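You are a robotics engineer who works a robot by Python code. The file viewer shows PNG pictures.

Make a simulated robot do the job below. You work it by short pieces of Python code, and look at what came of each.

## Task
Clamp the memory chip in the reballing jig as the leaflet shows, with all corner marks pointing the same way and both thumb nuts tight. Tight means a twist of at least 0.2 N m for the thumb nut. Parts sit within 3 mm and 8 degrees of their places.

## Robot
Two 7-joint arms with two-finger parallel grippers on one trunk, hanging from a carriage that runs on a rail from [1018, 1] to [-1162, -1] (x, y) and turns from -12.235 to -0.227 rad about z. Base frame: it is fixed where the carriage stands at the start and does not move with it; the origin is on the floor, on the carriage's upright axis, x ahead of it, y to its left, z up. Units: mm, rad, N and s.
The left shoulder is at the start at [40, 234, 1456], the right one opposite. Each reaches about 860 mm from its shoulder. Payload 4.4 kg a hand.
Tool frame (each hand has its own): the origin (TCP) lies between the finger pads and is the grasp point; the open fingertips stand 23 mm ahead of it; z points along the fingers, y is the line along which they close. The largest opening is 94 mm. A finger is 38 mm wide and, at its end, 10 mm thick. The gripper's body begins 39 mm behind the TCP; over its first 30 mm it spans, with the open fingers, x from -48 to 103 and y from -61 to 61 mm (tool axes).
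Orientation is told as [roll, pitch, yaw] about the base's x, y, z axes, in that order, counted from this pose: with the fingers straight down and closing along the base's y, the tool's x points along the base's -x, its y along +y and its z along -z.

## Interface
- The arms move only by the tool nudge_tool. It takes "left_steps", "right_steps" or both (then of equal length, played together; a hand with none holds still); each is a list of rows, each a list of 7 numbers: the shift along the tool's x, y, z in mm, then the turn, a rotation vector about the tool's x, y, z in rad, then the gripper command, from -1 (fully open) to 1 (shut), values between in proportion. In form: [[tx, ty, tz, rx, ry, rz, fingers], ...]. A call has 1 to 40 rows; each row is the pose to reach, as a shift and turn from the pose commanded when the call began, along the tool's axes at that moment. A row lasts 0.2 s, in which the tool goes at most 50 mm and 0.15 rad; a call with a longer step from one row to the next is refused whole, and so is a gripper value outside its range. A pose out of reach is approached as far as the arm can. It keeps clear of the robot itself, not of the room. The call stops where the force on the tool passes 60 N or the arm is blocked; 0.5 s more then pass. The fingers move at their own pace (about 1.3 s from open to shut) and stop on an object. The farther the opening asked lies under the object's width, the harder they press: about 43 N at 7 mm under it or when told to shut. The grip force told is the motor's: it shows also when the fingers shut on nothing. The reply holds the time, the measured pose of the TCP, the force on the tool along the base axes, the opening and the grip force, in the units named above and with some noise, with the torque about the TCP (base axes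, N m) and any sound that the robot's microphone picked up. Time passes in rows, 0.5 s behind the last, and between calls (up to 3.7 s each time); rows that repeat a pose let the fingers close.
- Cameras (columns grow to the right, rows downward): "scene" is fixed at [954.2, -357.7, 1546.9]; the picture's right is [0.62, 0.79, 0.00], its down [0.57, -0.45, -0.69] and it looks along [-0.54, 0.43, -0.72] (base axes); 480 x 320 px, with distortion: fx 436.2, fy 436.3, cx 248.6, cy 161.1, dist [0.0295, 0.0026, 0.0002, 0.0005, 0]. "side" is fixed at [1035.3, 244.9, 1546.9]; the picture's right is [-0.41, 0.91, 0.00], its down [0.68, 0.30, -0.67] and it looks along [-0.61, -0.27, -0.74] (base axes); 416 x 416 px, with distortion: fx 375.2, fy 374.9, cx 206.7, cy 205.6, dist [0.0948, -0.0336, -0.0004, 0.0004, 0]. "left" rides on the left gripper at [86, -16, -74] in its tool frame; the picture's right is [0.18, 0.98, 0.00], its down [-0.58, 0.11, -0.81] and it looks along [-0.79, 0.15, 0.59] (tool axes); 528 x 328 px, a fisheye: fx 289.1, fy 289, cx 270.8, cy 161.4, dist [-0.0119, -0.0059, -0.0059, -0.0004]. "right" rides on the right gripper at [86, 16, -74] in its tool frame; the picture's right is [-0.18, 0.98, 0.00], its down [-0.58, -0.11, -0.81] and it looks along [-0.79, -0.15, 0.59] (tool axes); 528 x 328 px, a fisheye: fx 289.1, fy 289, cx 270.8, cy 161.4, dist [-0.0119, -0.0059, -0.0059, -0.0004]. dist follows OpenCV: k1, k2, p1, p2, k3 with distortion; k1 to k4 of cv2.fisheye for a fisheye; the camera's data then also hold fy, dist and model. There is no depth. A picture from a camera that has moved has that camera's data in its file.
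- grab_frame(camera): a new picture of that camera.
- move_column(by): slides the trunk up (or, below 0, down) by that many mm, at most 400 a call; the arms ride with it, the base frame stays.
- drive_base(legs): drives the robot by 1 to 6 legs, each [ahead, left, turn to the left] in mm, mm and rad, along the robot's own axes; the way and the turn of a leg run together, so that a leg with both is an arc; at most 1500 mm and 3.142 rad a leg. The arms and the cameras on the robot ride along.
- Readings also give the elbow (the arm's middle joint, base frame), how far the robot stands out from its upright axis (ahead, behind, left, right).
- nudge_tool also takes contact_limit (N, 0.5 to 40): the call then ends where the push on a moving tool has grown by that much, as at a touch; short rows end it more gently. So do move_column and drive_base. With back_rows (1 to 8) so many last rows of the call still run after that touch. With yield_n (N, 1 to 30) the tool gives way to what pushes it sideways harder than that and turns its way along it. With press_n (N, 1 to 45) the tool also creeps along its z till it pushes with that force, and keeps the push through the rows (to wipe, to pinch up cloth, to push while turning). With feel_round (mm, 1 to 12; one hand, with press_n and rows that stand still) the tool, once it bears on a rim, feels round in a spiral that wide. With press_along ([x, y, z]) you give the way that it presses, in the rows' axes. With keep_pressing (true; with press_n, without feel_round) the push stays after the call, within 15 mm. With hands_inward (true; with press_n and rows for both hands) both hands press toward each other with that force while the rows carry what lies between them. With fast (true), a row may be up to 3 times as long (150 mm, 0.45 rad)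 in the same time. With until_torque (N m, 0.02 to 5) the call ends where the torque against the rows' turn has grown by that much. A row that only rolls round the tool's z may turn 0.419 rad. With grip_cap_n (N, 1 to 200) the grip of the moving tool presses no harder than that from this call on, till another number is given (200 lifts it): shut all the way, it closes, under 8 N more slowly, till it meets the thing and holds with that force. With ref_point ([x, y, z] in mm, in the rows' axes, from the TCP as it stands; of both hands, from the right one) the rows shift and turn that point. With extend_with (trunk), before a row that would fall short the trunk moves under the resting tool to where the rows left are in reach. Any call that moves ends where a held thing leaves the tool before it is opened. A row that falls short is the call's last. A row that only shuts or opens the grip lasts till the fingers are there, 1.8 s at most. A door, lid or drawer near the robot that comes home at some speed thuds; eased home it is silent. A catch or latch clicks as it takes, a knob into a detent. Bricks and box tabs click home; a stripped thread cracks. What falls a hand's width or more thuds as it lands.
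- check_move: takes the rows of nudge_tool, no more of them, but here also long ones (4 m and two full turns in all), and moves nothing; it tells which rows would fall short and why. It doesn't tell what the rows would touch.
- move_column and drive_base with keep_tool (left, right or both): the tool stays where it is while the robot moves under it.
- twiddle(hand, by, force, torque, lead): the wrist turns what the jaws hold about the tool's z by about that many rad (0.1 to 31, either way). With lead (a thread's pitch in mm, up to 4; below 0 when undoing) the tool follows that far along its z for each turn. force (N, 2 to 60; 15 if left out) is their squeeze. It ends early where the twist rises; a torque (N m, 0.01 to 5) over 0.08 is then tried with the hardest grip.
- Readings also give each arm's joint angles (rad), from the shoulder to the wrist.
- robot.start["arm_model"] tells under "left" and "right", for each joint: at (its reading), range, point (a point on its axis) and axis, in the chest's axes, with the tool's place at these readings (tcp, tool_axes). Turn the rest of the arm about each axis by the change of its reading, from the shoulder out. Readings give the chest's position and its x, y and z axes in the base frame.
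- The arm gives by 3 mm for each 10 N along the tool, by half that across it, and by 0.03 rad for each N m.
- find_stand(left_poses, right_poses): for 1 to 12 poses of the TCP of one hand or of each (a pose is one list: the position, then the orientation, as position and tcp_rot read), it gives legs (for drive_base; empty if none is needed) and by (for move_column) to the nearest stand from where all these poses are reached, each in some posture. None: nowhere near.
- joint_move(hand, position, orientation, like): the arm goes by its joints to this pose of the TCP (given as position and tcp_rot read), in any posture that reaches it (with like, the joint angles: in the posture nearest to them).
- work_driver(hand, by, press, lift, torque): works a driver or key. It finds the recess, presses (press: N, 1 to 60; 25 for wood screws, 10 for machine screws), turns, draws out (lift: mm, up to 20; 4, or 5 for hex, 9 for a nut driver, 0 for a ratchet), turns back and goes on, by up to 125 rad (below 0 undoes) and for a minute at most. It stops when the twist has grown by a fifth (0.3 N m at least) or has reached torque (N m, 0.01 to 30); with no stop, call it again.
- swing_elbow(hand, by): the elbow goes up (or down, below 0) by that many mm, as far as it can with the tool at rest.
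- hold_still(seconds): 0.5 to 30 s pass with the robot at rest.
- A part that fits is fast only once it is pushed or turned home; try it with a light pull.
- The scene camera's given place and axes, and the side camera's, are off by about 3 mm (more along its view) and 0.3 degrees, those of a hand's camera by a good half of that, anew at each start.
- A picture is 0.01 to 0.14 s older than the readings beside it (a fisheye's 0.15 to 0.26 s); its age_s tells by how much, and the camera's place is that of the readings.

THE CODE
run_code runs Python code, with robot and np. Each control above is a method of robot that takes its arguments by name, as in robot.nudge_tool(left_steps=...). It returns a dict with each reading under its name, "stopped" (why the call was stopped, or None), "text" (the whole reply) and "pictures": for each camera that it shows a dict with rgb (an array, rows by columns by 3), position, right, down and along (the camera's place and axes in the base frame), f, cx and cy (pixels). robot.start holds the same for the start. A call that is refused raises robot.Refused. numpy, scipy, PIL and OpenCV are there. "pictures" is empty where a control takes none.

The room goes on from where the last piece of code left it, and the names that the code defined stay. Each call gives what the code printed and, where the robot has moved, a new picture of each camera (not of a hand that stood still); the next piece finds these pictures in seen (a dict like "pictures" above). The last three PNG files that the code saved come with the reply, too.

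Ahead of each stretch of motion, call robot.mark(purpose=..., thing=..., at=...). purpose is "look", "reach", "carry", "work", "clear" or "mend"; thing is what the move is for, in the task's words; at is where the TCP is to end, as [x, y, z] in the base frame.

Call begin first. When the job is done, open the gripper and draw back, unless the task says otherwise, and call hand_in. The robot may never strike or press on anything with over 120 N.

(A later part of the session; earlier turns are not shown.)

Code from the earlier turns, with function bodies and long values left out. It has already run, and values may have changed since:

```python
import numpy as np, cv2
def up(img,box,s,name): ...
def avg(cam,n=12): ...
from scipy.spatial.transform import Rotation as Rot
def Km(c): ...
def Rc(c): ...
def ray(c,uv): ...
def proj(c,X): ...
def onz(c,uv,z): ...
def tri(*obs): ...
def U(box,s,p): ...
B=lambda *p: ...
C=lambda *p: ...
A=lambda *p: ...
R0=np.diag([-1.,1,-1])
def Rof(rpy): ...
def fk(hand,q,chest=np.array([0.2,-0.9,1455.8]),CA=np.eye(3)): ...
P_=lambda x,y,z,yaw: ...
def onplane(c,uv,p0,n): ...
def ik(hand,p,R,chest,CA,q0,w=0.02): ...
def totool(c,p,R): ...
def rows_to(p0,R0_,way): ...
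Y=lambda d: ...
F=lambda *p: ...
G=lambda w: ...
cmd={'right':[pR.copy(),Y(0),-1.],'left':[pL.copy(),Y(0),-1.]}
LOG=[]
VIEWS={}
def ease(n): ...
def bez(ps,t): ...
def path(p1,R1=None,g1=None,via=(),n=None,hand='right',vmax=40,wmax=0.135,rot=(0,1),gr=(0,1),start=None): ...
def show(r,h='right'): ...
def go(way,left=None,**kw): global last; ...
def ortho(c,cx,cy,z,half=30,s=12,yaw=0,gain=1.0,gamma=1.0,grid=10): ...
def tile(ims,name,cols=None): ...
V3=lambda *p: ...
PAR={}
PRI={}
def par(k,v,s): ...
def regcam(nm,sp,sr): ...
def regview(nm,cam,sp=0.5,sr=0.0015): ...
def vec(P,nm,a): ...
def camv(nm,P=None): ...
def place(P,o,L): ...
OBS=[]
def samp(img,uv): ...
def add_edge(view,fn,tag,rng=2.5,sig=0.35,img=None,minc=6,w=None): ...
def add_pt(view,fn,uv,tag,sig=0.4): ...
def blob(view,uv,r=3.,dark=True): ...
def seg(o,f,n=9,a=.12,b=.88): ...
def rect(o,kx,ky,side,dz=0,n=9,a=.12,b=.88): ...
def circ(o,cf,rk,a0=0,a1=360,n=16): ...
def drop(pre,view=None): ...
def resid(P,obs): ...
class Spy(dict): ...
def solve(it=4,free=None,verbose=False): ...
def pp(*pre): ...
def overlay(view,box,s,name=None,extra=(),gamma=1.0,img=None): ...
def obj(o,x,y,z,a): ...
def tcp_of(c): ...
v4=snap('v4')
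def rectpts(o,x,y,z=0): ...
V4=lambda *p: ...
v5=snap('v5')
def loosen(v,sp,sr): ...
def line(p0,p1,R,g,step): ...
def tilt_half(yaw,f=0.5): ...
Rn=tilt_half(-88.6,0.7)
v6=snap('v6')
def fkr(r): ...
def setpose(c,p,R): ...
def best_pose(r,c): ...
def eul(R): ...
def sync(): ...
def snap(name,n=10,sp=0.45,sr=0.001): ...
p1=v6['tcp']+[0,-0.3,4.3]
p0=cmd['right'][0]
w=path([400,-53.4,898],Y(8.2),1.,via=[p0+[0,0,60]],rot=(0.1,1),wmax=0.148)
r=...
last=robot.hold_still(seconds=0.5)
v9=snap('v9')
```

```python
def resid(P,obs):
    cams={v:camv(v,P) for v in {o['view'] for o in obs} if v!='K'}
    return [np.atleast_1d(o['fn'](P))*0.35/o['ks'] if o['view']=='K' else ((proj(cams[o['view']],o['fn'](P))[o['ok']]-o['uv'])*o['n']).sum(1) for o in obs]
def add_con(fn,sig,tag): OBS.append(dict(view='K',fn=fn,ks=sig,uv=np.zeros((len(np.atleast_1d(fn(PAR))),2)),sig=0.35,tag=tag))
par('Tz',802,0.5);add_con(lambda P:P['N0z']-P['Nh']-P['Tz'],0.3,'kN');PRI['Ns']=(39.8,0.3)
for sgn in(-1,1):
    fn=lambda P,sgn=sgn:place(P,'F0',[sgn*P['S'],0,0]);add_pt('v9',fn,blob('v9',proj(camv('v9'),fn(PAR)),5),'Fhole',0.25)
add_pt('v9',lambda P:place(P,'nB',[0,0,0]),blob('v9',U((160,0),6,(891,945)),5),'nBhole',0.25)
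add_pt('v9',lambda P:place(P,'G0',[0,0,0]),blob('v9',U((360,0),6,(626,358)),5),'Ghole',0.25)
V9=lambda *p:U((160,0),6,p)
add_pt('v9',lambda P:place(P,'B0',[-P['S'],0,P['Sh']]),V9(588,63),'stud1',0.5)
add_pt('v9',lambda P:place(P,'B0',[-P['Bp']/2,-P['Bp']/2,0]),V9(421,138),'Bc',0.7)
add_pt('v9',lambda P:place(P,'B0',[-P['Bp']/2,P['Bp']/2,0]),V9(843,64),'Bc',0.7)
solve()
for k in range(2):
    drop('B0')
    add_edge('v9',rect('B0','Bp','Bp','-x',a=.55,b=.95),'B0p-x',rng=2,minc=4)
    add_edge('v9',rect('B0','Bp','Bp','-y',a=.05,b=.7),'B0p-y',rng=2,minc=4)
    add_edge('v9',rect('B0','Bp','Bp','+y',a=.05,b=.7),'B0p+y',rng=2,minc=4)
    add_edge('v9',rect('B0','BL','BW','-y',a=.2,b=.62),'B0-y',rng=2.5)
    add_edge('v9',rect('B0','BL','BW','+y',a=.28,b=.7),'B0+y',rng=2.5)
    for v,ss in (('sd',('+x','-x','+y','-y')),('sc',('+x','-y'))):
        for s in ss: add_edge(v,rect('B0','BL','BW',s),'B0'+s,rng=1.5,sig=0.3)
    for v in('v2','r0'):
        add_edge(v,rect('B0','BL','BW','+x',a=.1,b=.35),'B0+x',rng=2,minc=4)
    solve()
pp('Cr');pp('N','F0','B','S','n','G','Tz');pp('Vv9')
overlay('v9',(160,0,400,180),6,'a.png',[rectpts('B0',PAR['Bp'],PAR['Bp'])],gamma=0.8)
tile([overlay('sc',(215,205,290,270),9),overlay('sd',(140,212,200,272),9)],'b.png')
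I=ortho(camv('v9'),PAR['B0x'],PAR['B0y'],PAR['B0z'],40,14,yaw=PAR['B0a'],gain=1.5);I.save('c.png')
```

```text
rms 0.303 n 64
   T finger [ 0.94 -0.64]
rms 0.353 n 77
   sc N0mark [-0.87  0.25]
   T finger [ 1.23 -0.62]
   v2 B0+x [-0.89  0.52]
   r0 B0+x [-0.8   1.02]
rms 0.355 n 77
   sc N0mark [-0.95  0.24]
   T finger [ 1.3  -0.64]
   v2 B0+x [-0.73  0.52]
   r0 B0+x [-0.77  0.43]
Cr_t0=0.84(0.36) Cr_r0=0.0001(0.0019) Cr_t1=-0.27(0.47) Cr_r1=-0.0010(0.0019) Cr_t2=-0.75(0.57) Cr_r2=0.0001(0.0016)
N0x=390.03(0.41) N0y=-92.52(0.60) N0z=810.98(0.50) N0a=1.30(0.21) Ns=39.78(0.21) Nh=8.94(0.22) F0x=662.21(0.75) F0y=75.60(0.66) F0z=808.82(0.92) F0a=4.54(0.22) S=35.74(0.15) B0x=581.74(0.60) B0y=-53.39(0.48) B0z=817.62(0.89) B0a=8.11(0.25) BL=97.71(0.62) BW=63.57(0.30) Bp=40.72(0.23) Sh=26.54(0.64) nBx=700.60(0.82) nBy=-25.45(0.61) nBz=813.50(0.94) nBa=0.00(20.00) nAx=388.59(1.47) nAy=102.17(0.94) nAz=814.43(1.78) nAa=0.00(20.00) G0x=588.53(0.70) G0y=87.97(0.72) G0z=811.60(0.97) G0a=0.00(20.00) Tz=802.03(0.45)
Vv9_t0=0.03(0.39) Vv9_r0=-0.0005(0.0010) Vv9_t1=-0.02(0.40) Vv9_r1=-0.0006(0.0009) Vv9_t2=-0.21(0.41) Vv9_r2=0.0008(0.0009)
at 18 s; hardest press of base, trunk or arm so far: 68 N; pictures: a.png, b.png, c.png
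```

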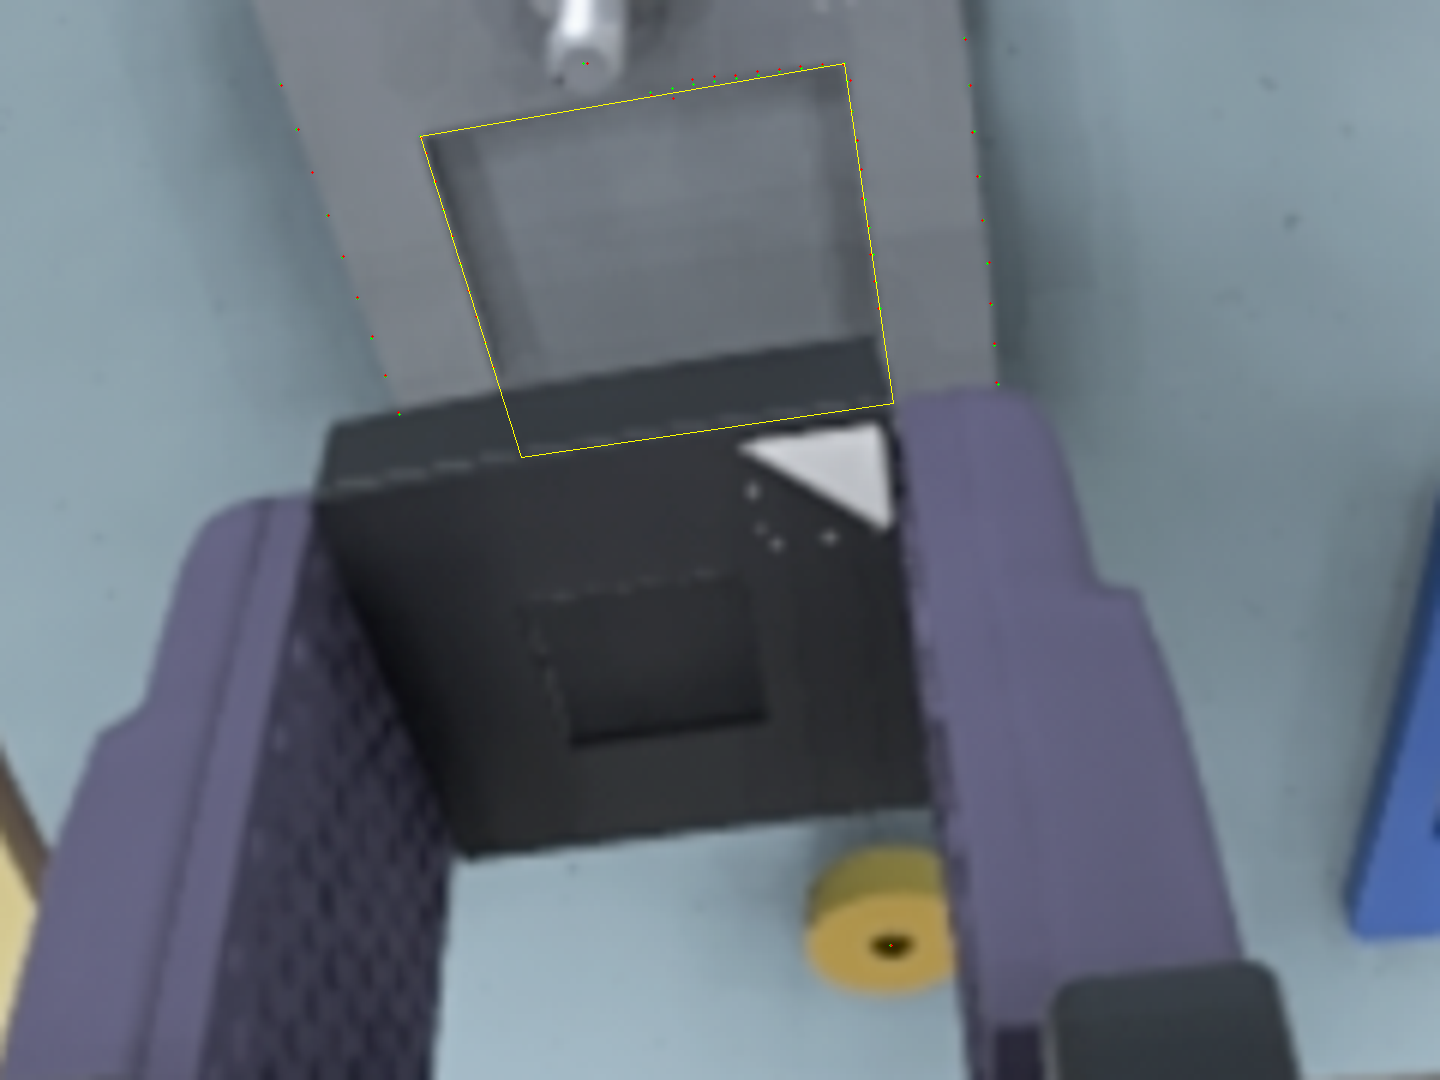

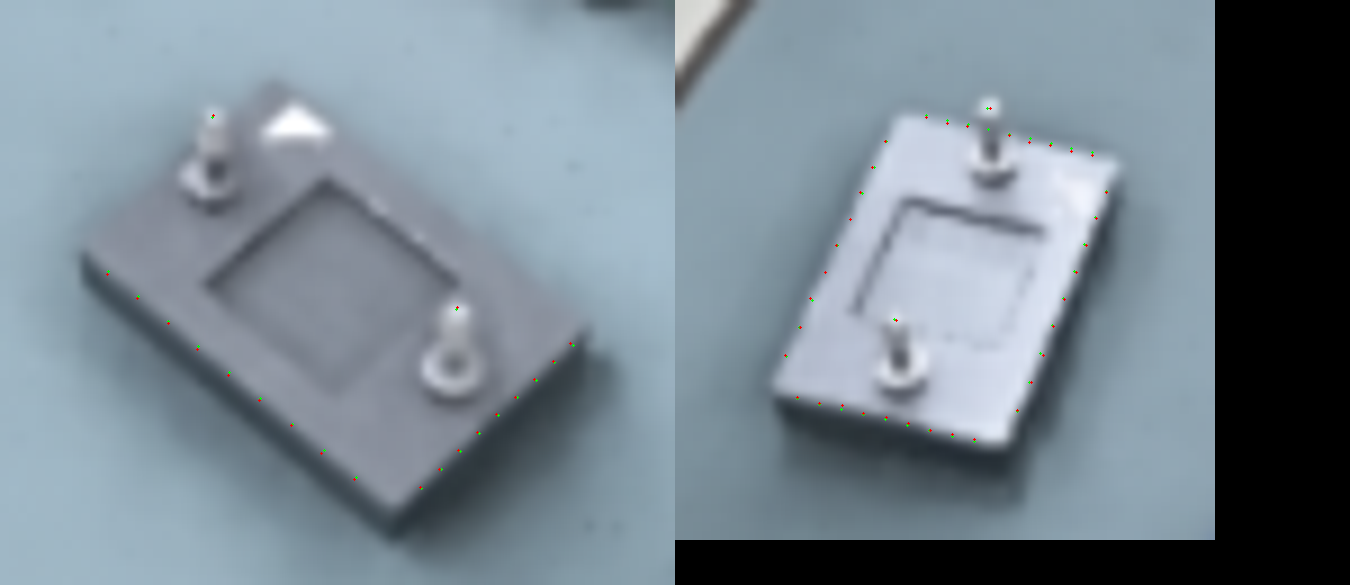

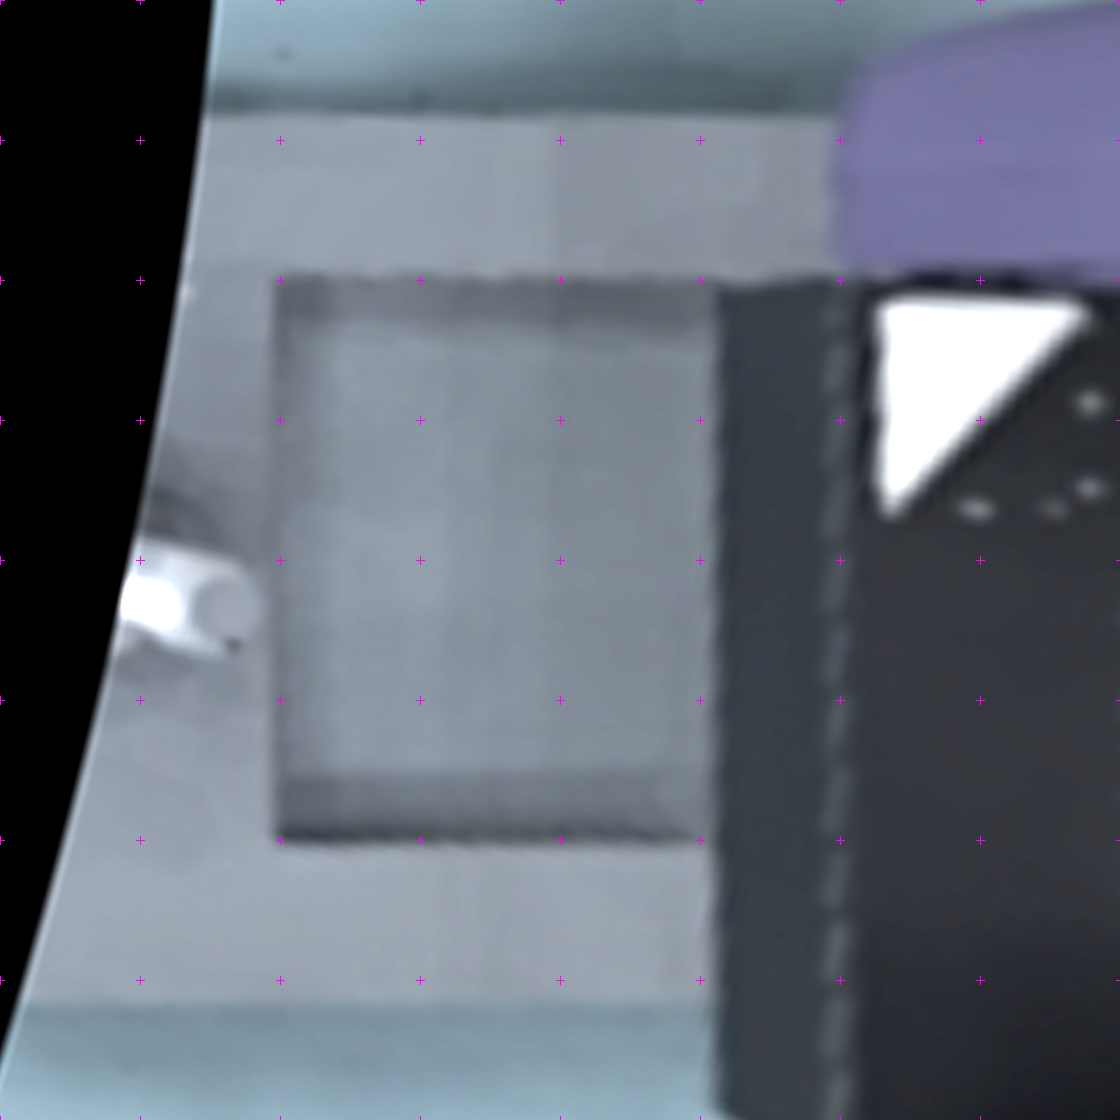

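```python
_camv=camv
def camv(nm,P=None):
    P=PAR if P is None else P
    if nm.startswith('H:'):
        c=_camv('T',P);c['position']=R0@c['position']
        for k in('right','down','along'):c[k]=R0@c[k]
        return c
    return _camv(nm,P)
VIEWS['H:v9']=v9
obj('NH',0,0,-19.4,0);PRI['NHz']=(-19.4,0.5);par('NHry',0,0.3)
for k in range(2):
    drop('NH')
    add_edge('H:v9',rect('NH','Ns','Ns','+x',a=.08,b=.7),'NH+x')
    add_edge('H:v9',rect('NH','Ns','Ns','-x',dz=lambda P:-P['Nh']),'NHbot')
    add_pt('H:v9',lambda P:place(P,'NH',[-P['Ns']/2+P['mk'],P['Ns']/2-P['mk'],0]),blob('v9',V9(836,466),13,False),'NHmark',0.5)
    solve()
add_con(lambda P:P['NHy'],0.25,'kNH');solve()
pp('NH','B0','Cr')
def Rz(d): return Rot.from_euler('z',d,degrees=True).as_matrix()
def tcp_for(target,a,H,dz=0):
    yaw=a-PAR[H+'a'];return np.array(target,float)-Rz(yaw)@np.array([PAR[H+'x'],PAR[H+'y'],PAR[H+'z']+dz]),yaw
p,yaw=tcp_for([PAR['B0x'],PAR['B0y'],PAR['B0z']+4],PAR['B0a'],'NH',-PAR['Nh']);print(p,yaw)
pm,Rm=sync();cmd['right'][0]=pm;cmd['right'][1]=Y(7.77)
def settle(w,n=2): return w+[w[-1]]*n
r=go(settle(path(p,Y(yaw),1.,vmax=15)));sync()
v10=snap('v10');overlay('v10',(160,0,400,180),6,'a.png',[rectpts('B0',PAR['Bp'],PAR['Bp']),rectpts('B0',PAR['BL'],PAR['BW'])],gamma=0.8)
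```

```text
rms 0.347 n 80
   sc N0mark [-0.97  0.25]
   T finger [ 1.27 -0.63]
   v2 B0+x [-0.73  0.52]
   r0 B0+x [-0.77  0.43]
rms 0.347 n 80
   sc N0mark [-0.97  0.25]
   T finger [ 1.28 -0.63]
   v2 B0+x [-0.73  0.52]
   r0 B0+x [-0.77  0.43]
rms 0.345 n 81
   sc N0mark [-0.94  0.26]
   T finger [ 0.84 -0.56]
   v2 B0+x [-0.74  0.52]
   r0 B0+x [-0.78  0.43]
Cr_t0=1.01(0.33) Cr_r0=0.0002(0.0019) Cr_t1=-0.40(0.46) Cr_r1=-0.0010(0.0019) Cr_t2=-0.72(0.54) Cr_r2=0.0001(0.0016) B0x=581.73(0.60) B0y=-53.25(0.47) B0z=817.49(0.86) B0a=8.11(0.25) NHx=-0.11(0.57) NHy=-0.09(0.21) NHz=-19.37(0.41) NHa=0.03(0.48) NHry=0.02(0.28)
[581.82333707 -53.14766512 849.79242582] 8.075623406801375
pose [579.83 -54.62 896.98] [ 0.03 -0.08  7.77]  minus cmd [ 0.93 -1.22 -1.02] [ 0.03 -0.08 -0.43]
stopped: None | t 19.7 | pos [581.4, -52.1, 850.2] rot deg [ 0.06 -0.06  8.31] | F [0.2, 0.5, -0.3] M [0.01, 0.02, 0.01] | gap 39.1 grip 20.6
   q [0.529, 0.258, -1.3, 1.274, 0.613, -1.246, 0.888] elbow [411.7, -301.6, 1140.8] chest [180.0, -0.0, 1454.8]
   > right joints allow a turn about the tool's z of: [2.793, -4.363]
   > hardest press of base, trunk or arm so far: 68 N
   > stops so far: 1
pose [580.96 -52.69 850.9 ] [ 0.01 -0.09  8.3 ]  minus cmd [-0.86  0.46  1.11] [ 0.01 -0.09  0.22]
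at 20 s; hardest press of base, trunk or arm so far: 68 N; pictures: scene, right, side, a.png
```

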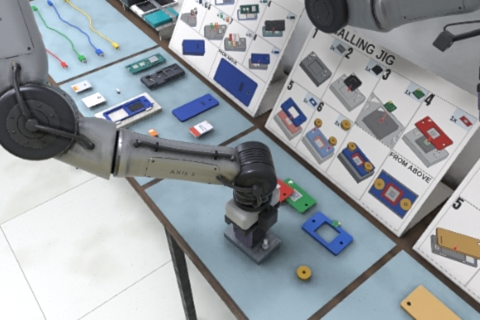

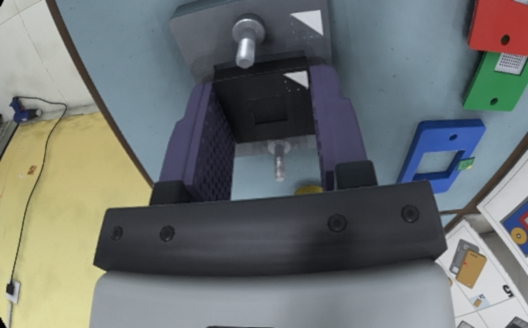

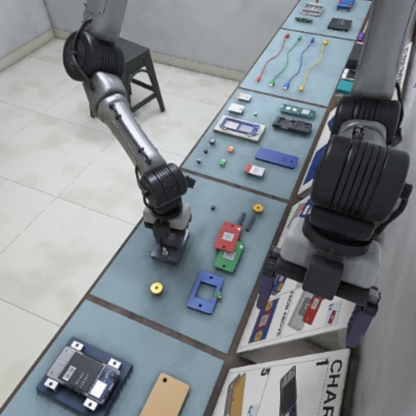

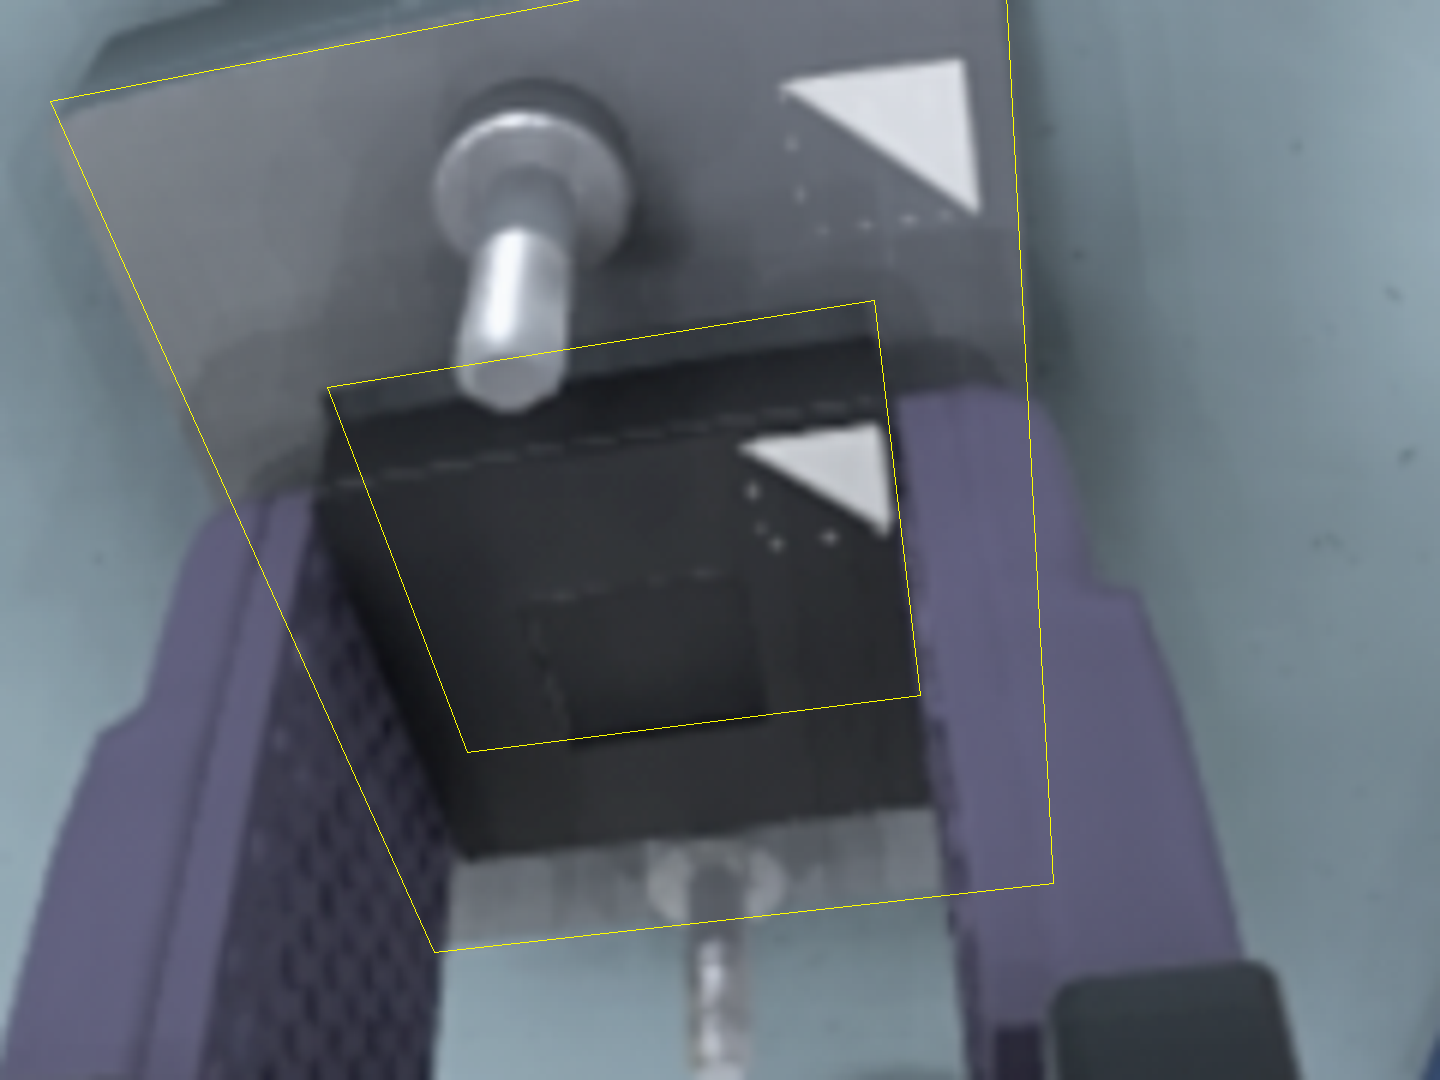

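```python
par('Cor',6.5,1.5);par('Coh',4.5,1.5);par('Sr',3,0.5)
for sgn in(-1,1):
    fn=lambda P,sgn=sgn:place(P,'F0',[sgn*P['S'],0,0]);add_pt('v10',fn,blob('v10',proj(camv('v10'),fn(PAR)),4.5),'Fhole',0.3)
add_pt('v10',lambda P:place(P,'G0',[0,0,0]),blob('v10',(494,99),5),'Ghole',0.3)
add_pt('v10',lambda P:place(P,'B0',[-P['S'],0,P['Coh']]),V9(532,192),'collar',0.7)
add_pt('v10',lambda P:place(P,'B0',[P['S'],0,P['Coh']]),V9(716,882),'collar',0.7)
add_pt('v10',lambda P:place(P,'B0',[-P['S'],0,P['Sh']]),V9(510,378),'stud1',0.7)
def fitbase(v,full=True):
    drop('B0',v)
    add_edge(v,rect('B0','Bp','Bp','-x',a=.55,b=.92),'B0p-x',rng=2,minc=3)
    add_edge(v,rect('B0','Bp','Bp','-x',a=.05,b=.22,n=4),'B0p-x',rng=2,minc=3)
    add_edge(v,rect('B0','BL','BW','-y',a=.05,b=.3),'B0-y',rng=2.5,minc=4)
    add_edge(v,rect('B0','BL','BW','+y',a=.05,b=.3),'B0+y',rng=2.5,minc=4)
    add_edge(v,rect('B0','BL','BW','-x',a=.05,b=.5),'B0-x',rng=2.5,minc=4)
    add_edge(v,rect('B0','BL','BW','+x',a=.08,b=.4),'B0+x',rng=2.5,minc=4)
    add_edge(v,circ('B0',lambda P:[-P['S'],0,P['Coh']],'Cor',70,290,14),'B0col',rng=1.5,minc=4)
solve()
for k in range(2): fitbase('v10');solve()
pp('NH','B','Co','S','Cr');pp('Vv10')
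def tcpv(v):
    # the TCP pose of a view as the fit has it
    c=camv(v);t=camv('T');R=Rc(c).T@Rc(t);return c['position']-R@t['position'],R
def held_world(v,H,L):
    p,R=tcpv(v);return p+place(PAR,H,L)@(R@R0).T
def rel(v,H,L=[0,0,0],o='B0'):
    X=held_world(v,H,L);d=Rz(-PAR[o+'a'])@(X-place(PAR,o,[0,0,0]));p,R=tcpv(v)
    print(v,H,'in',o,np.round(d,2),'yaw off',round(eul(R)[2]+PAR[H+'a']-PAR[o+'a'],2),'tcp',np.round(p,2),eul(R));return d
rel('v10','NH',[0,0,-PAR['Nh']])
s=PAR['Ns']/2
overlay('v10',(160,0,400,190),6,'a.png',[rectpts('B0',PAR['Bp'],PAR['Bp']),held_world('v10','NH',[[-s,-s,-PAR['Nh']],[-s,s,-PAR['Nh']],[-s,s,0],[s,s,0],[s,-s,0],[-s,-s,0],[-s,-s,-PAR['Nh']]])],gamma=0.7)
ortho(camv('v10'),*place(PAR,'B0',[-15,0,0]),40,14,yaw=PAR['B0a'],gain=2).save('c.png')
```

```text
rms 0.7 n 87
   sc N0mark [-0.83  0.45]
   v9 stud1 [-0.96  0.44]
   r0 B0+x [-0.77  0.43]
   v10 Fhole [ 5.67 10.38]
rms 0.668 n 94
   v9 stud1 [-1.12  0.46]
   v2 B0+x [-0.98  0.52]
   r0 B0+x [-0.97  0.44]
   v10 Fhole [ 5.38 10.13]
   v10 stud1 [-0.77 -1.03]
rms 0.66 n 94
   v9 stud1 [-1.11  0.47]
   v2 B0+x [-0.98  0.52]
   r0 B0+x [-0.97  0.44]
   v10 Fhole [ 5.38 10.11]
   v10 stud1 [-0.72 -0.99]
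Cr_t0=0.98(0.31) Cr_r0=0.0023(0.0017) Cr_t1=-0.63(0.44) Cr_r1=-0.0013(0.0019) Cr_t2=-0.63(0.52) Cr_r2=0.0002(0.0016) S=35.68(0.14) B0x=581.61(0.52) B0y=-53.58(0.37) B0z=817.77(0.72) B0a=8.36(0.19) BL=97.36(0.39) BW=63.61(0.25) Bp=40.52(0.19) Sh=26.95(0.49) NHx=-0.01(0.56) NHy=-0.10(0.21) NHz=-19.36(0.41) NHa=0.10(0.47) NHry=0.01(0.28) Cor=6.09(0.11) Coh=6.03(0.31) Sr=3.00(-1.00)
Vv10_t0=0.36(0.32) Vv10_r0=0.0009(0.0009) Vv10_t1=-0.05(0.34) Vv10_r1=0.0007(0.0009) Vv10_t2=0.67(0.33) Vv10_r2=-0.0004(0.0009)
v10 NH in B0 [0.17 1.05 4.44] yaw off 0.0 tcp [581.55 -52.42 850.55] [-0.01 -0.14  8.26]
at 20 s; hardest press of base, trunk or arm so far: 68 N; pictures: a.png, c.png
```

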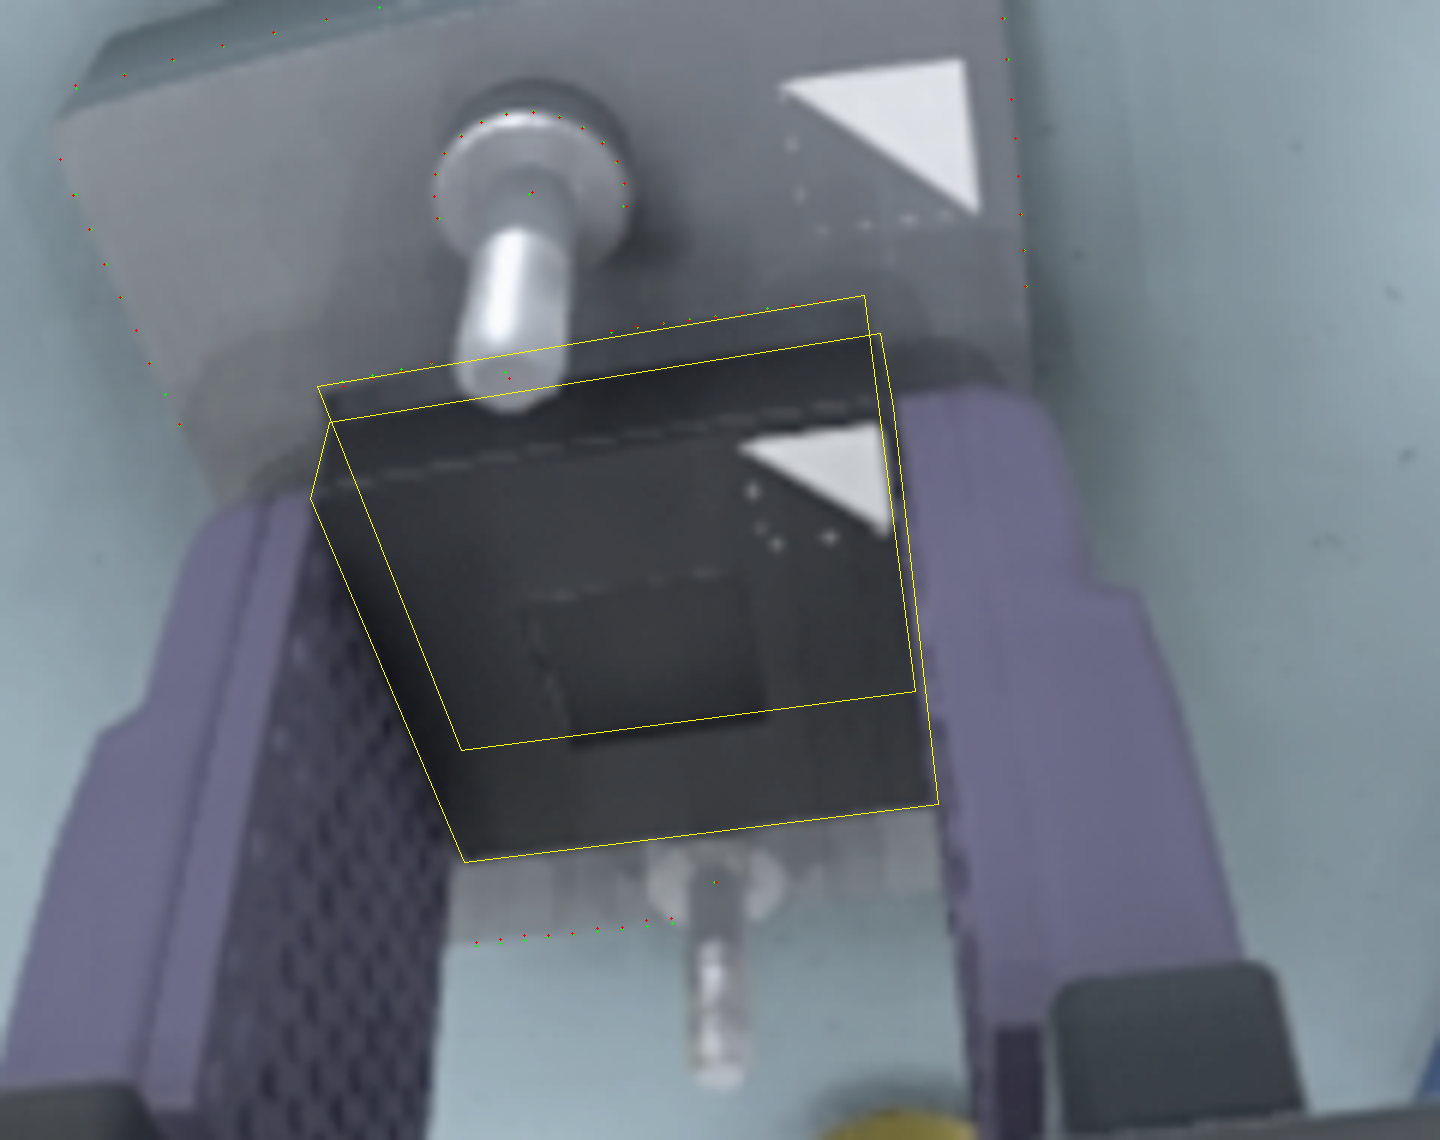

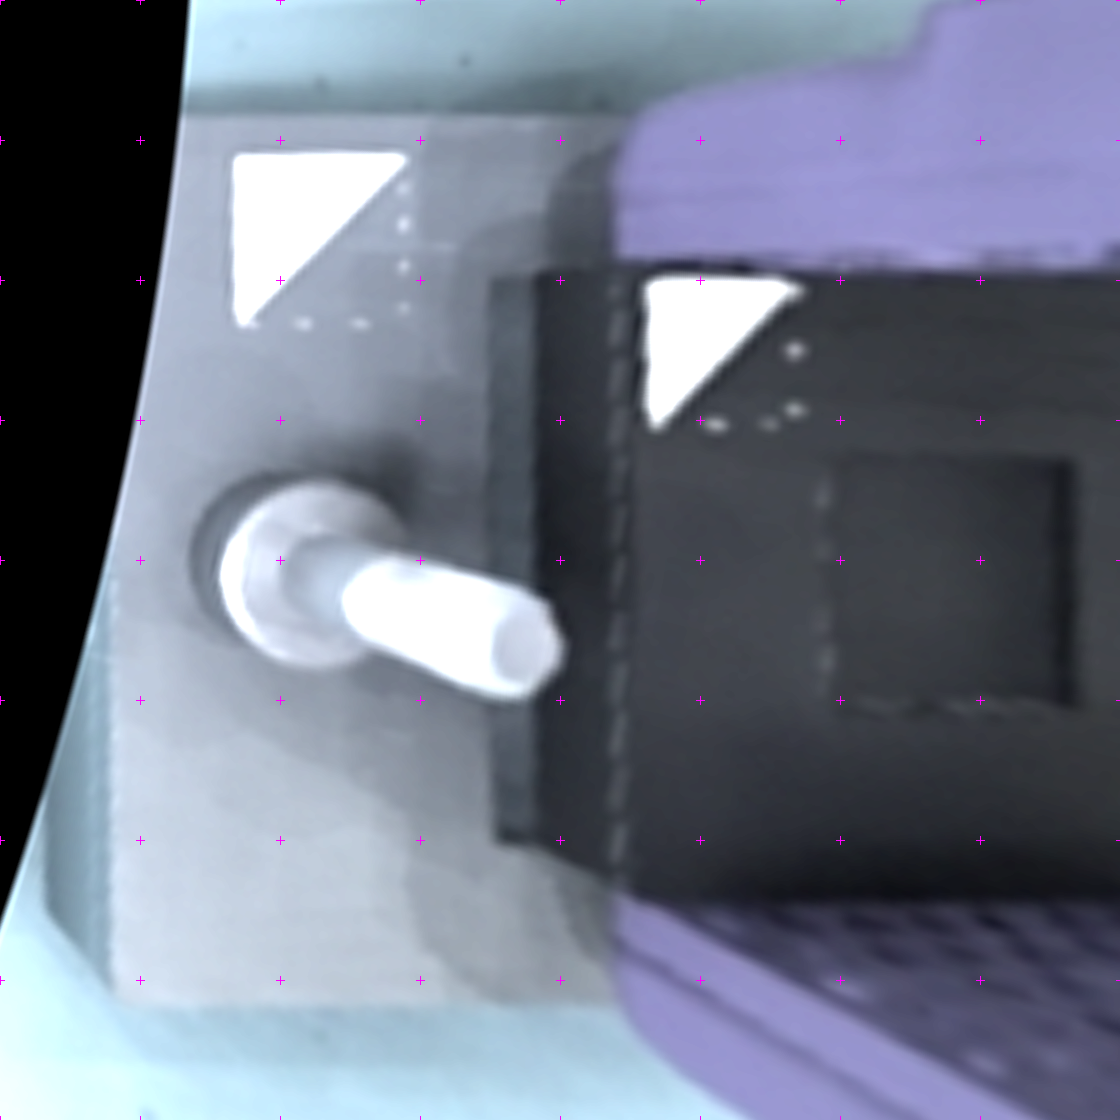

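```python
bad=[o for o in OBS if o['view']=='v10' and o['tag']=='Fhole'][1];OBS[:]=[o for o in OBS if o is not bad]
solve();d=rel('v10','NH',[0,0,-PAR['Nh']])
p0,Rk,_=cmd['right'];p1=p0-Rz(PAR['B0a'])@[d[0],d[1],0]+[0,0,-1.5]
w=line(p0,p1,Rk,1.,3)+line(p1,p1+[0,0,-9],Rk,1.,0.9)
r=go(w,contact_limit=4);sync()
v11=snap('v11');overlay('v11',(160,0,400,190),6,'a.png',[rectpts('B0',PAR['Bp'],PAR['Bp']),rectpts('B0',PAR['BL'],PAR['BW'])],gamma=0.7)
```

```text
rms 0.367 n 93
   v9 stud1 [-1.12  0.46]
   v2 B0+x [-0.99  0.52]
   r0 B0+x [-0.97  0.44]
   v10 stud1 [-0.73 -1.  ]
v10 NH in B0 [0.19 1.03 4.41] yaw off -0.02 tcp [581.56 -52.44 850.51] [-0.01 -0.13  8.25]
stopped: stopped in row 11 (right hand): the force on the tool changed by as much as was asked; the commanded pose now lies on the row's line, as far along as the tool got | t 22.3 | pos [581.2, -54.5, 842.0] rot deg [ 0.06 -0.17  8.31] | F [1.3, 1.1, 2.4] M [0.02, -0.04, -0.03] | gap 39.1 grip 20.8
   q [0.522, 0.25, -1.3, 1.241, 0.609, -1.22, 0.876] elbow [410.4, -297.3, 1137.1] chest [180.2, 0.8, 1456.0]
   > right joints allow a turn about the tool's z of: [2.793, -4.363]
   > hardest press of base, trunk or arm so far: 68 N
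   > stops so far: 1
   > stopped in row 11 (right hand): the force on the tool changed by as much as was asked; the commanded pose now lies on the row's line, as far along as the tool got
pose [581.36 -54.27 842.12] [ 0.08 -0.23  8.28]  minus cmd [0.16 0.23 0.12] [ 0.08 -0.23  0.2 ]
at 22 s; hardest press of base, trunk or arm so far: 68 N; pictures: scene, right, side, a.png
```

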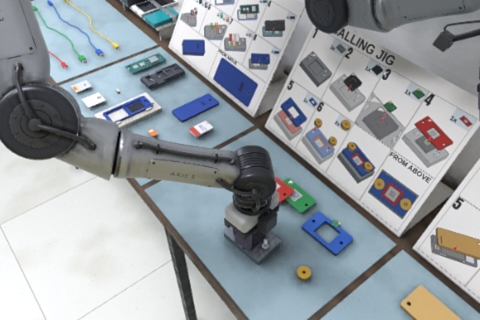

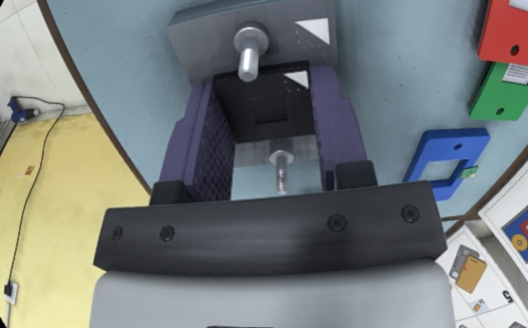

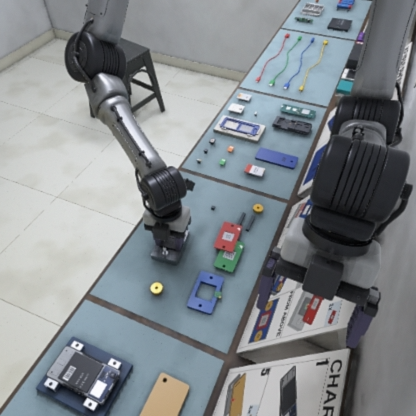

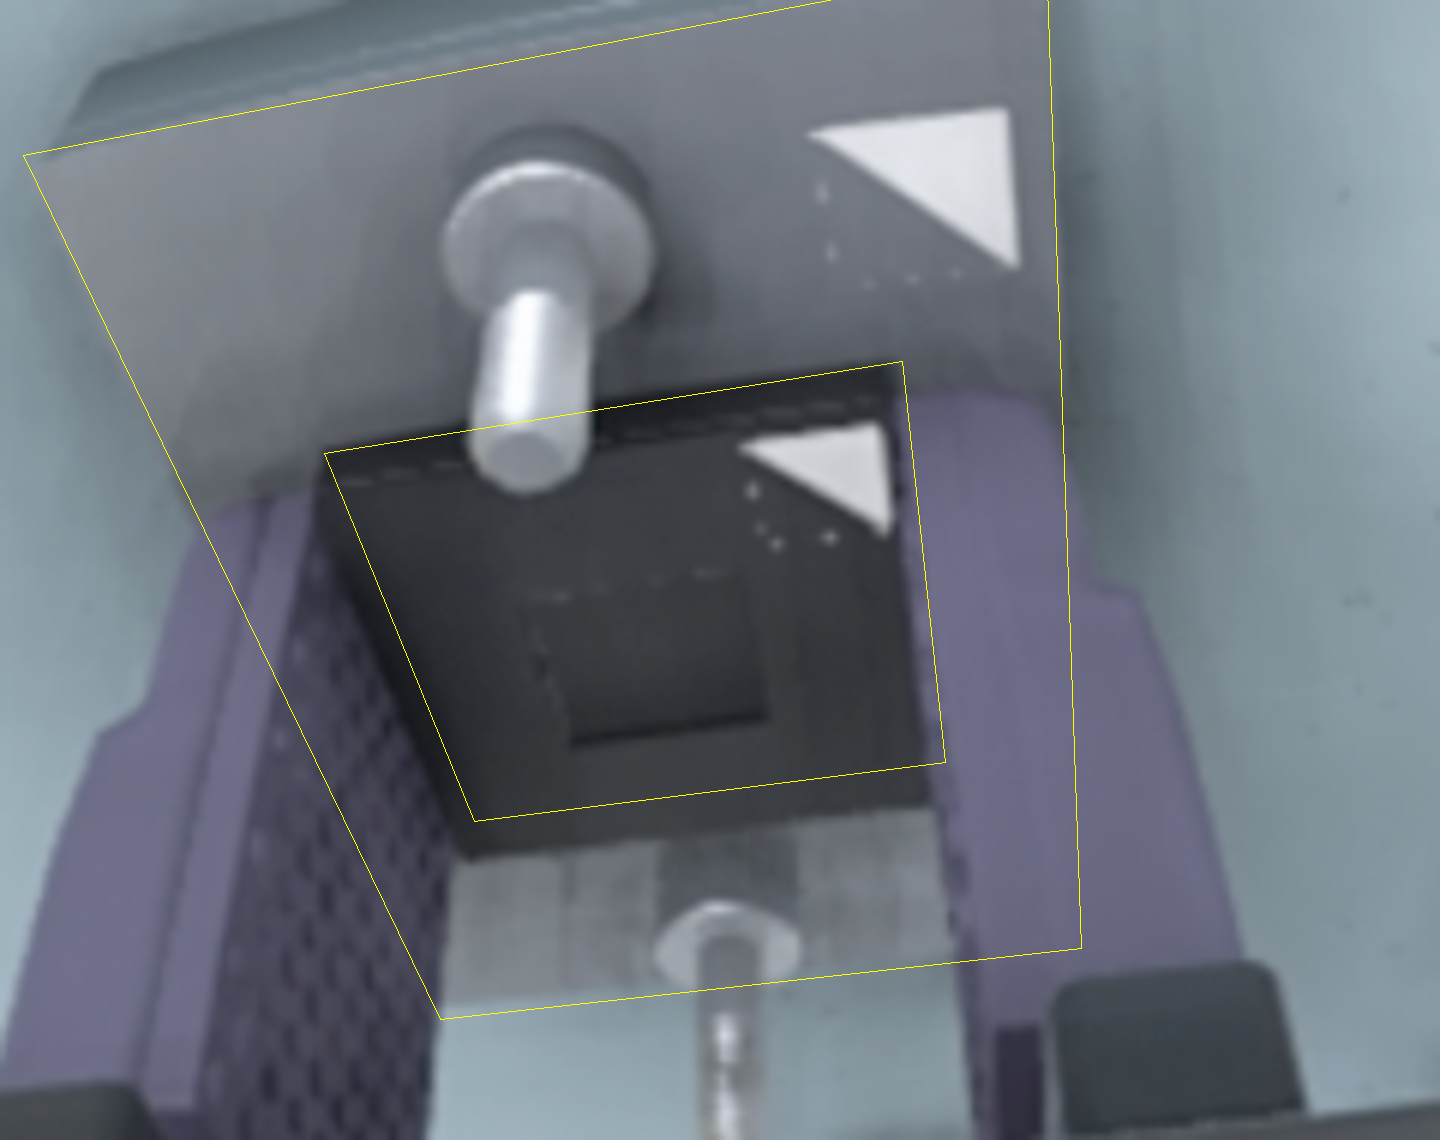

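```python
robot.mark(purpose='work',thing='black nest, pressed home in the base',at=[581.4,-54,842])
p0,Rk,_=cmd['right']
r=go(line(p0,p0+[0,0,-2.5],Rk,1.,1.3)+[(p0+[0,0,-2.5],Rk,1.)]);sync()
v12=snap('v12')
for v in('v11','v12'):
    for k in range(2):
        drop('B0',v)
        add_edge(v,rect('B0','BL','BW','-y',a=.05,b=.3),'B0-y',rng=2.5,minc=4)
        add_edge(v,rect('B0','BL','BW','+y',a=.05,b=.3),'B0+y',rng=2.5,minc=4)
        add_edge(v,rect('B0','BL','BW','-x',a=.05,b=.5),'B0-x',rng=2.5,minc=4)
        add_edge(v,rect('B0','BL','BW','+x',a=.08,b=.4),'B0+x',rng=2.5,minc=4)
        add_edge(v,circ('B0',lambda P:[-P['S'],0,P['Coh']],'Cor',70,290,14),'B0col',rng=2,minc=4)
        solve()
    rel(v,'NH',[0,0,-PAR['Nh']])
pp('B','Co','S')
tile([overlay(v,(160,0,400,190),4) for v in('v11','v12')],'a.png')
```

```text
stopped: None | t 23.0 | pos [581.2, -54.5, 842.0] rot deg [ 0.06 -0.17  8.31] | F [0.4, 0.6, 5.4] M [0.02, -0.05, -0.03] | gap 39.1 grip 20.4
   q [0.522, 0.25, -1.3, 1.239, 0.609, -1.22, 0.876] elbow [409.2, -299.6, 1139.1] chest [180.2, 0.8, 1456.1]
   > right joints allow a turn about the tool's z of: [2.793, -4.363]
   > hardest press of base, trunk or arm so far: 68 N
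   > stops so far: 1
pose [581.37 -54.47 842.  ] [ 0.08 -0.21  8.27]  minus cmd [0.17 0.03 2.5 ] [ 0.08 -0.21  0.19]
rms 0.434 n 98
   v9 stud1 [-1.11  0.57]
   v2 B0+x [-1.2   0.52]
   r0 B0+x [-1.14  0.43]
   v10 stud1 [-0.82 -0.93]
   v10 B0-x [1.05 0.23]
rms 0.435 n 98
   v9 stud1 [-1.12  0.54]
   v2 B0+x [-1.16  0.52]
   r0 B0+x [-1.11  0.43]
   v10 stud1 [-0.79 -0.95]
   v11 B0-x [-1.65  0.94]
v11 NH in B0 [-0.25 -0.32 -3.09] yaw off 0.03 tcp [581.38 -54.03 842.62] [ 0.09 -0.27  8.28]
rms 0.451 n 103
   v9 stud1 [-1.12  0.66]
   v2 B0+x [-1.29  0.52]
   r0 B0+x [-1.21  0.44]
   v10 stud1 [-0.78 -0.79]
   v10 B0-x [1.9  0.23]
rms 0.454 n 103
   v9 stud1 [-1.13  0.65]
   v2 B0+x [-1.29  0.52]
   r0 B0+x [-1.2   0.44]
   v10 stud1 [-0.78 -0.8 ]
   v10 B0-x [1.87 0.23]
v12 NH in B0 [-0.49 -0.32 -3.1 ] yaw off -0.02 tcp [581.33 -54.14 842.37] [ 0.09 -0.24  8.27]
S=35.75(0.14) B0x=581.92(0.49) B0y=-53.78(0.31) B0z=817.12(0.65) B0a=8.36(0.17) BL=96.27(0.37) BW=63.85(0.24) Bp=40.75(0.19) Sh=27.02(0.48) Cor=6.28(0.07) Coh=5.61(0.24) Sr=3.00(-1.00)
at 23 s; hardest press of base, trunk or arm so far: 68 N; pictures: scene, side, a.png
```

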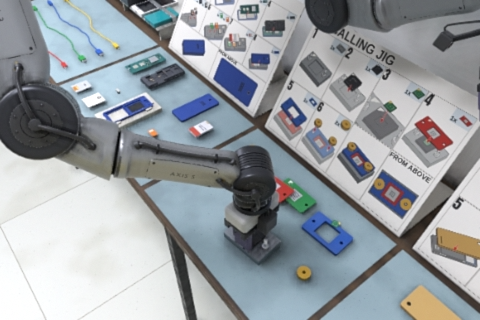

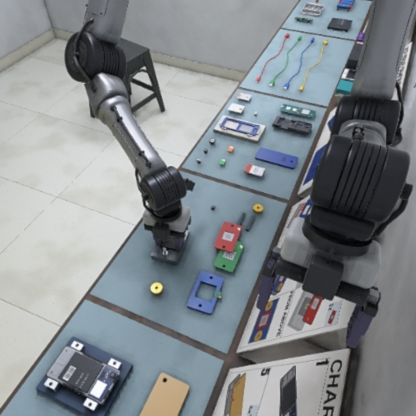

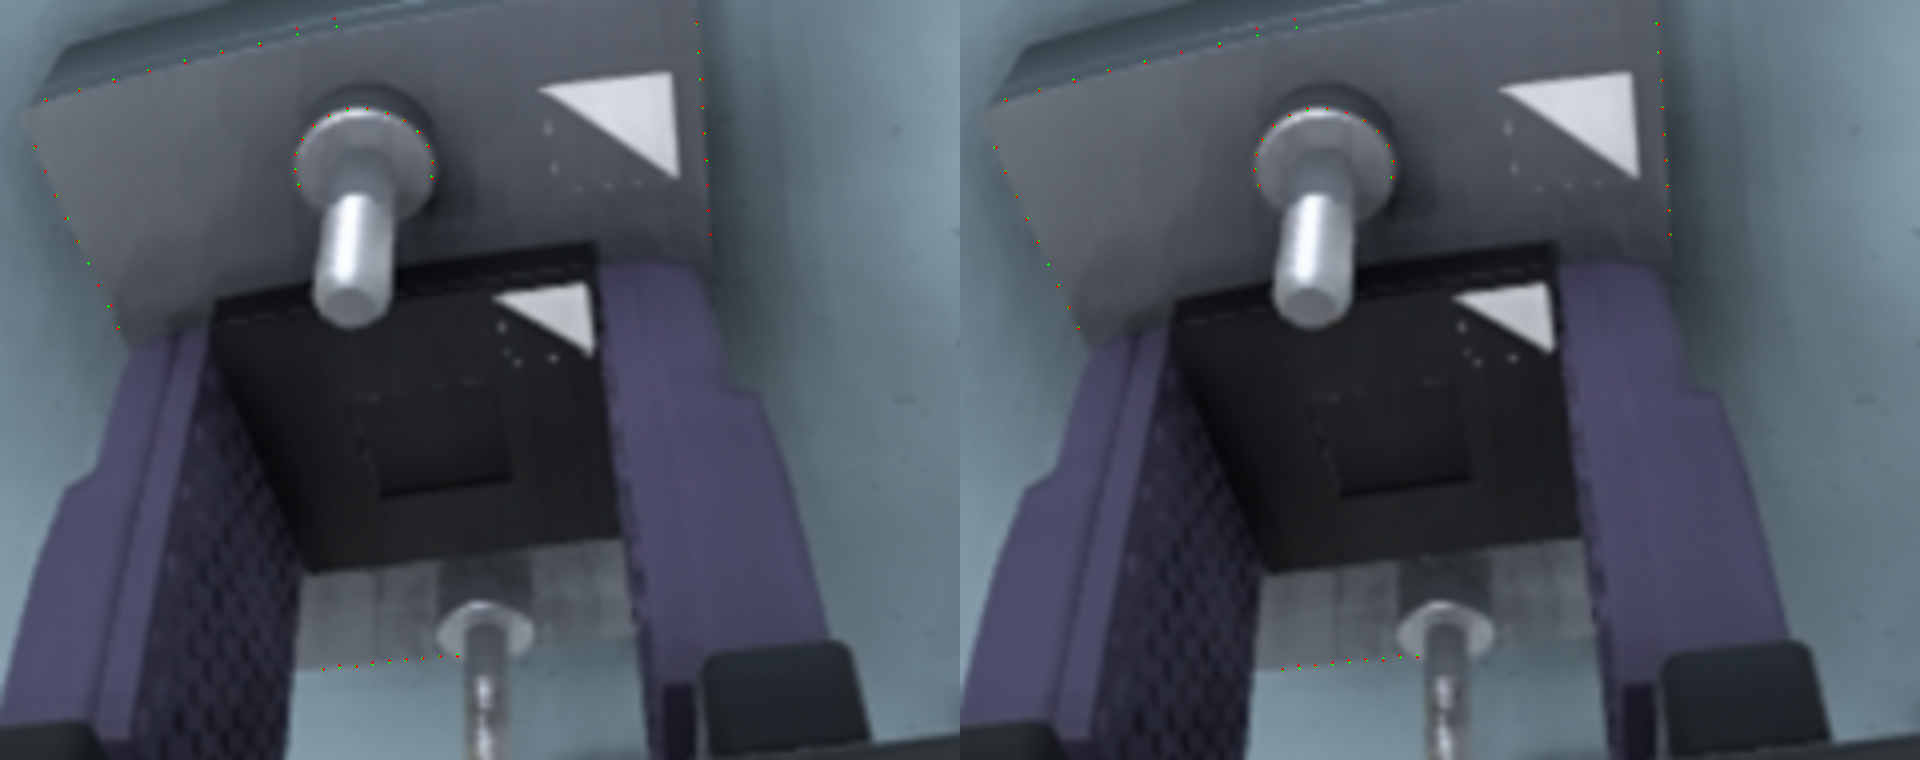

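```python
drop('B0-x');drop('B0+x','v2');drop('B0+x','r0');solve();pp('B','F0','G0','Co','S')
tile([ortho(camv(v),658,101,811,16,16,gamma=0.9,grid=5) for v in('v9','v10','v12','l0','sc','sd')],'a.png',3)
for x,y,z in((664,103,880),(664,103,830)):
    print(robot.check_move(right_steps=rows_to(*cmd['right'][:2],[([581,-54,880],Y(8),0),([x,y,z],Y(17.5),0)]))['text'])
for sx in(180,260,290):
    for p in ([664,103,832,17.5],[581,-54,846,98],[505,66,835,4],[662,76,826,4],[388,102,828,0],[700,-25,828,0]):
        q,e,m=ik('right',np.array(p[:3]),Y(p[3]),np.array([sx,0,1456.]),np.eye(3),np.array(last['right_joint angles']),w=0.005)
        print(f"{e:.0f}/{m.min():.2f}j{m.argmin()+1} q4={q[3]:.2f}",end=' | ')
    print()
```

```text
rms 0.292 n 97
   v9 stud1 [-1.04  0.53]
F0x=662.05(0.68) F0y=75.38(0.51) F0z=809.26(0.71) F0a=4.52(0.21) S=35.76(0.14) B0x=581.72(0.50) B0y=-53.79(0.30) B0z=817.12(0.66) B0a=8.29(0.18) BL=95.76(0.57) BW=63.71(0.24) Bp=40.84(0.21) Sh=27.06(0.42) G0x=588.07(0.60) G0y=87.81(0.59) G0z=811.73(0.76) G0a=0.00(20.00) Cor=6.23(0.07) Coh=5.78(0.26) Sr=3.00(-1.00)
every row is in reach
right hand would fall short: row 2 (row 2: the arm is stretched; short by 31.0 mm and 0.035 rad; the last pose is in reach with the trunk moved by -150.0 mm; with extend_with the robot looks for a place from which the rows are in reach)
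20/0.00j2 q4=0.18 | 0/0.68j2 q4=1.26 | 0/0.43j2 q4=1.17 | 11/0.04j2 q4=0.18 | 0/0.40j2 q4=1.28 | 0/0.24j2 q4=0.32 | 
0/0.21j2 q4=0.71 | 0/0.75j2 q4=1.49 | 0/0.49j2 q4=1.35 | 0/0.29j2 q4=0.81 | 0/0.41j2 q4=1.38 | 0/0.51j2 q4=0.97 | 
0/0.27j2 q4=0.86 | 0/0.74j6 q4=1.55 | 0/0.50j2 q4=1.40 | 0/0.34j2 q4=0.94 | 0/0.42j2 q4=1.39 | 0/0.56j2 q4=1.09 |
at 23 s; hardest press of base, trunk or arm so far: 68 N; pictures: scene, side, a.png
```

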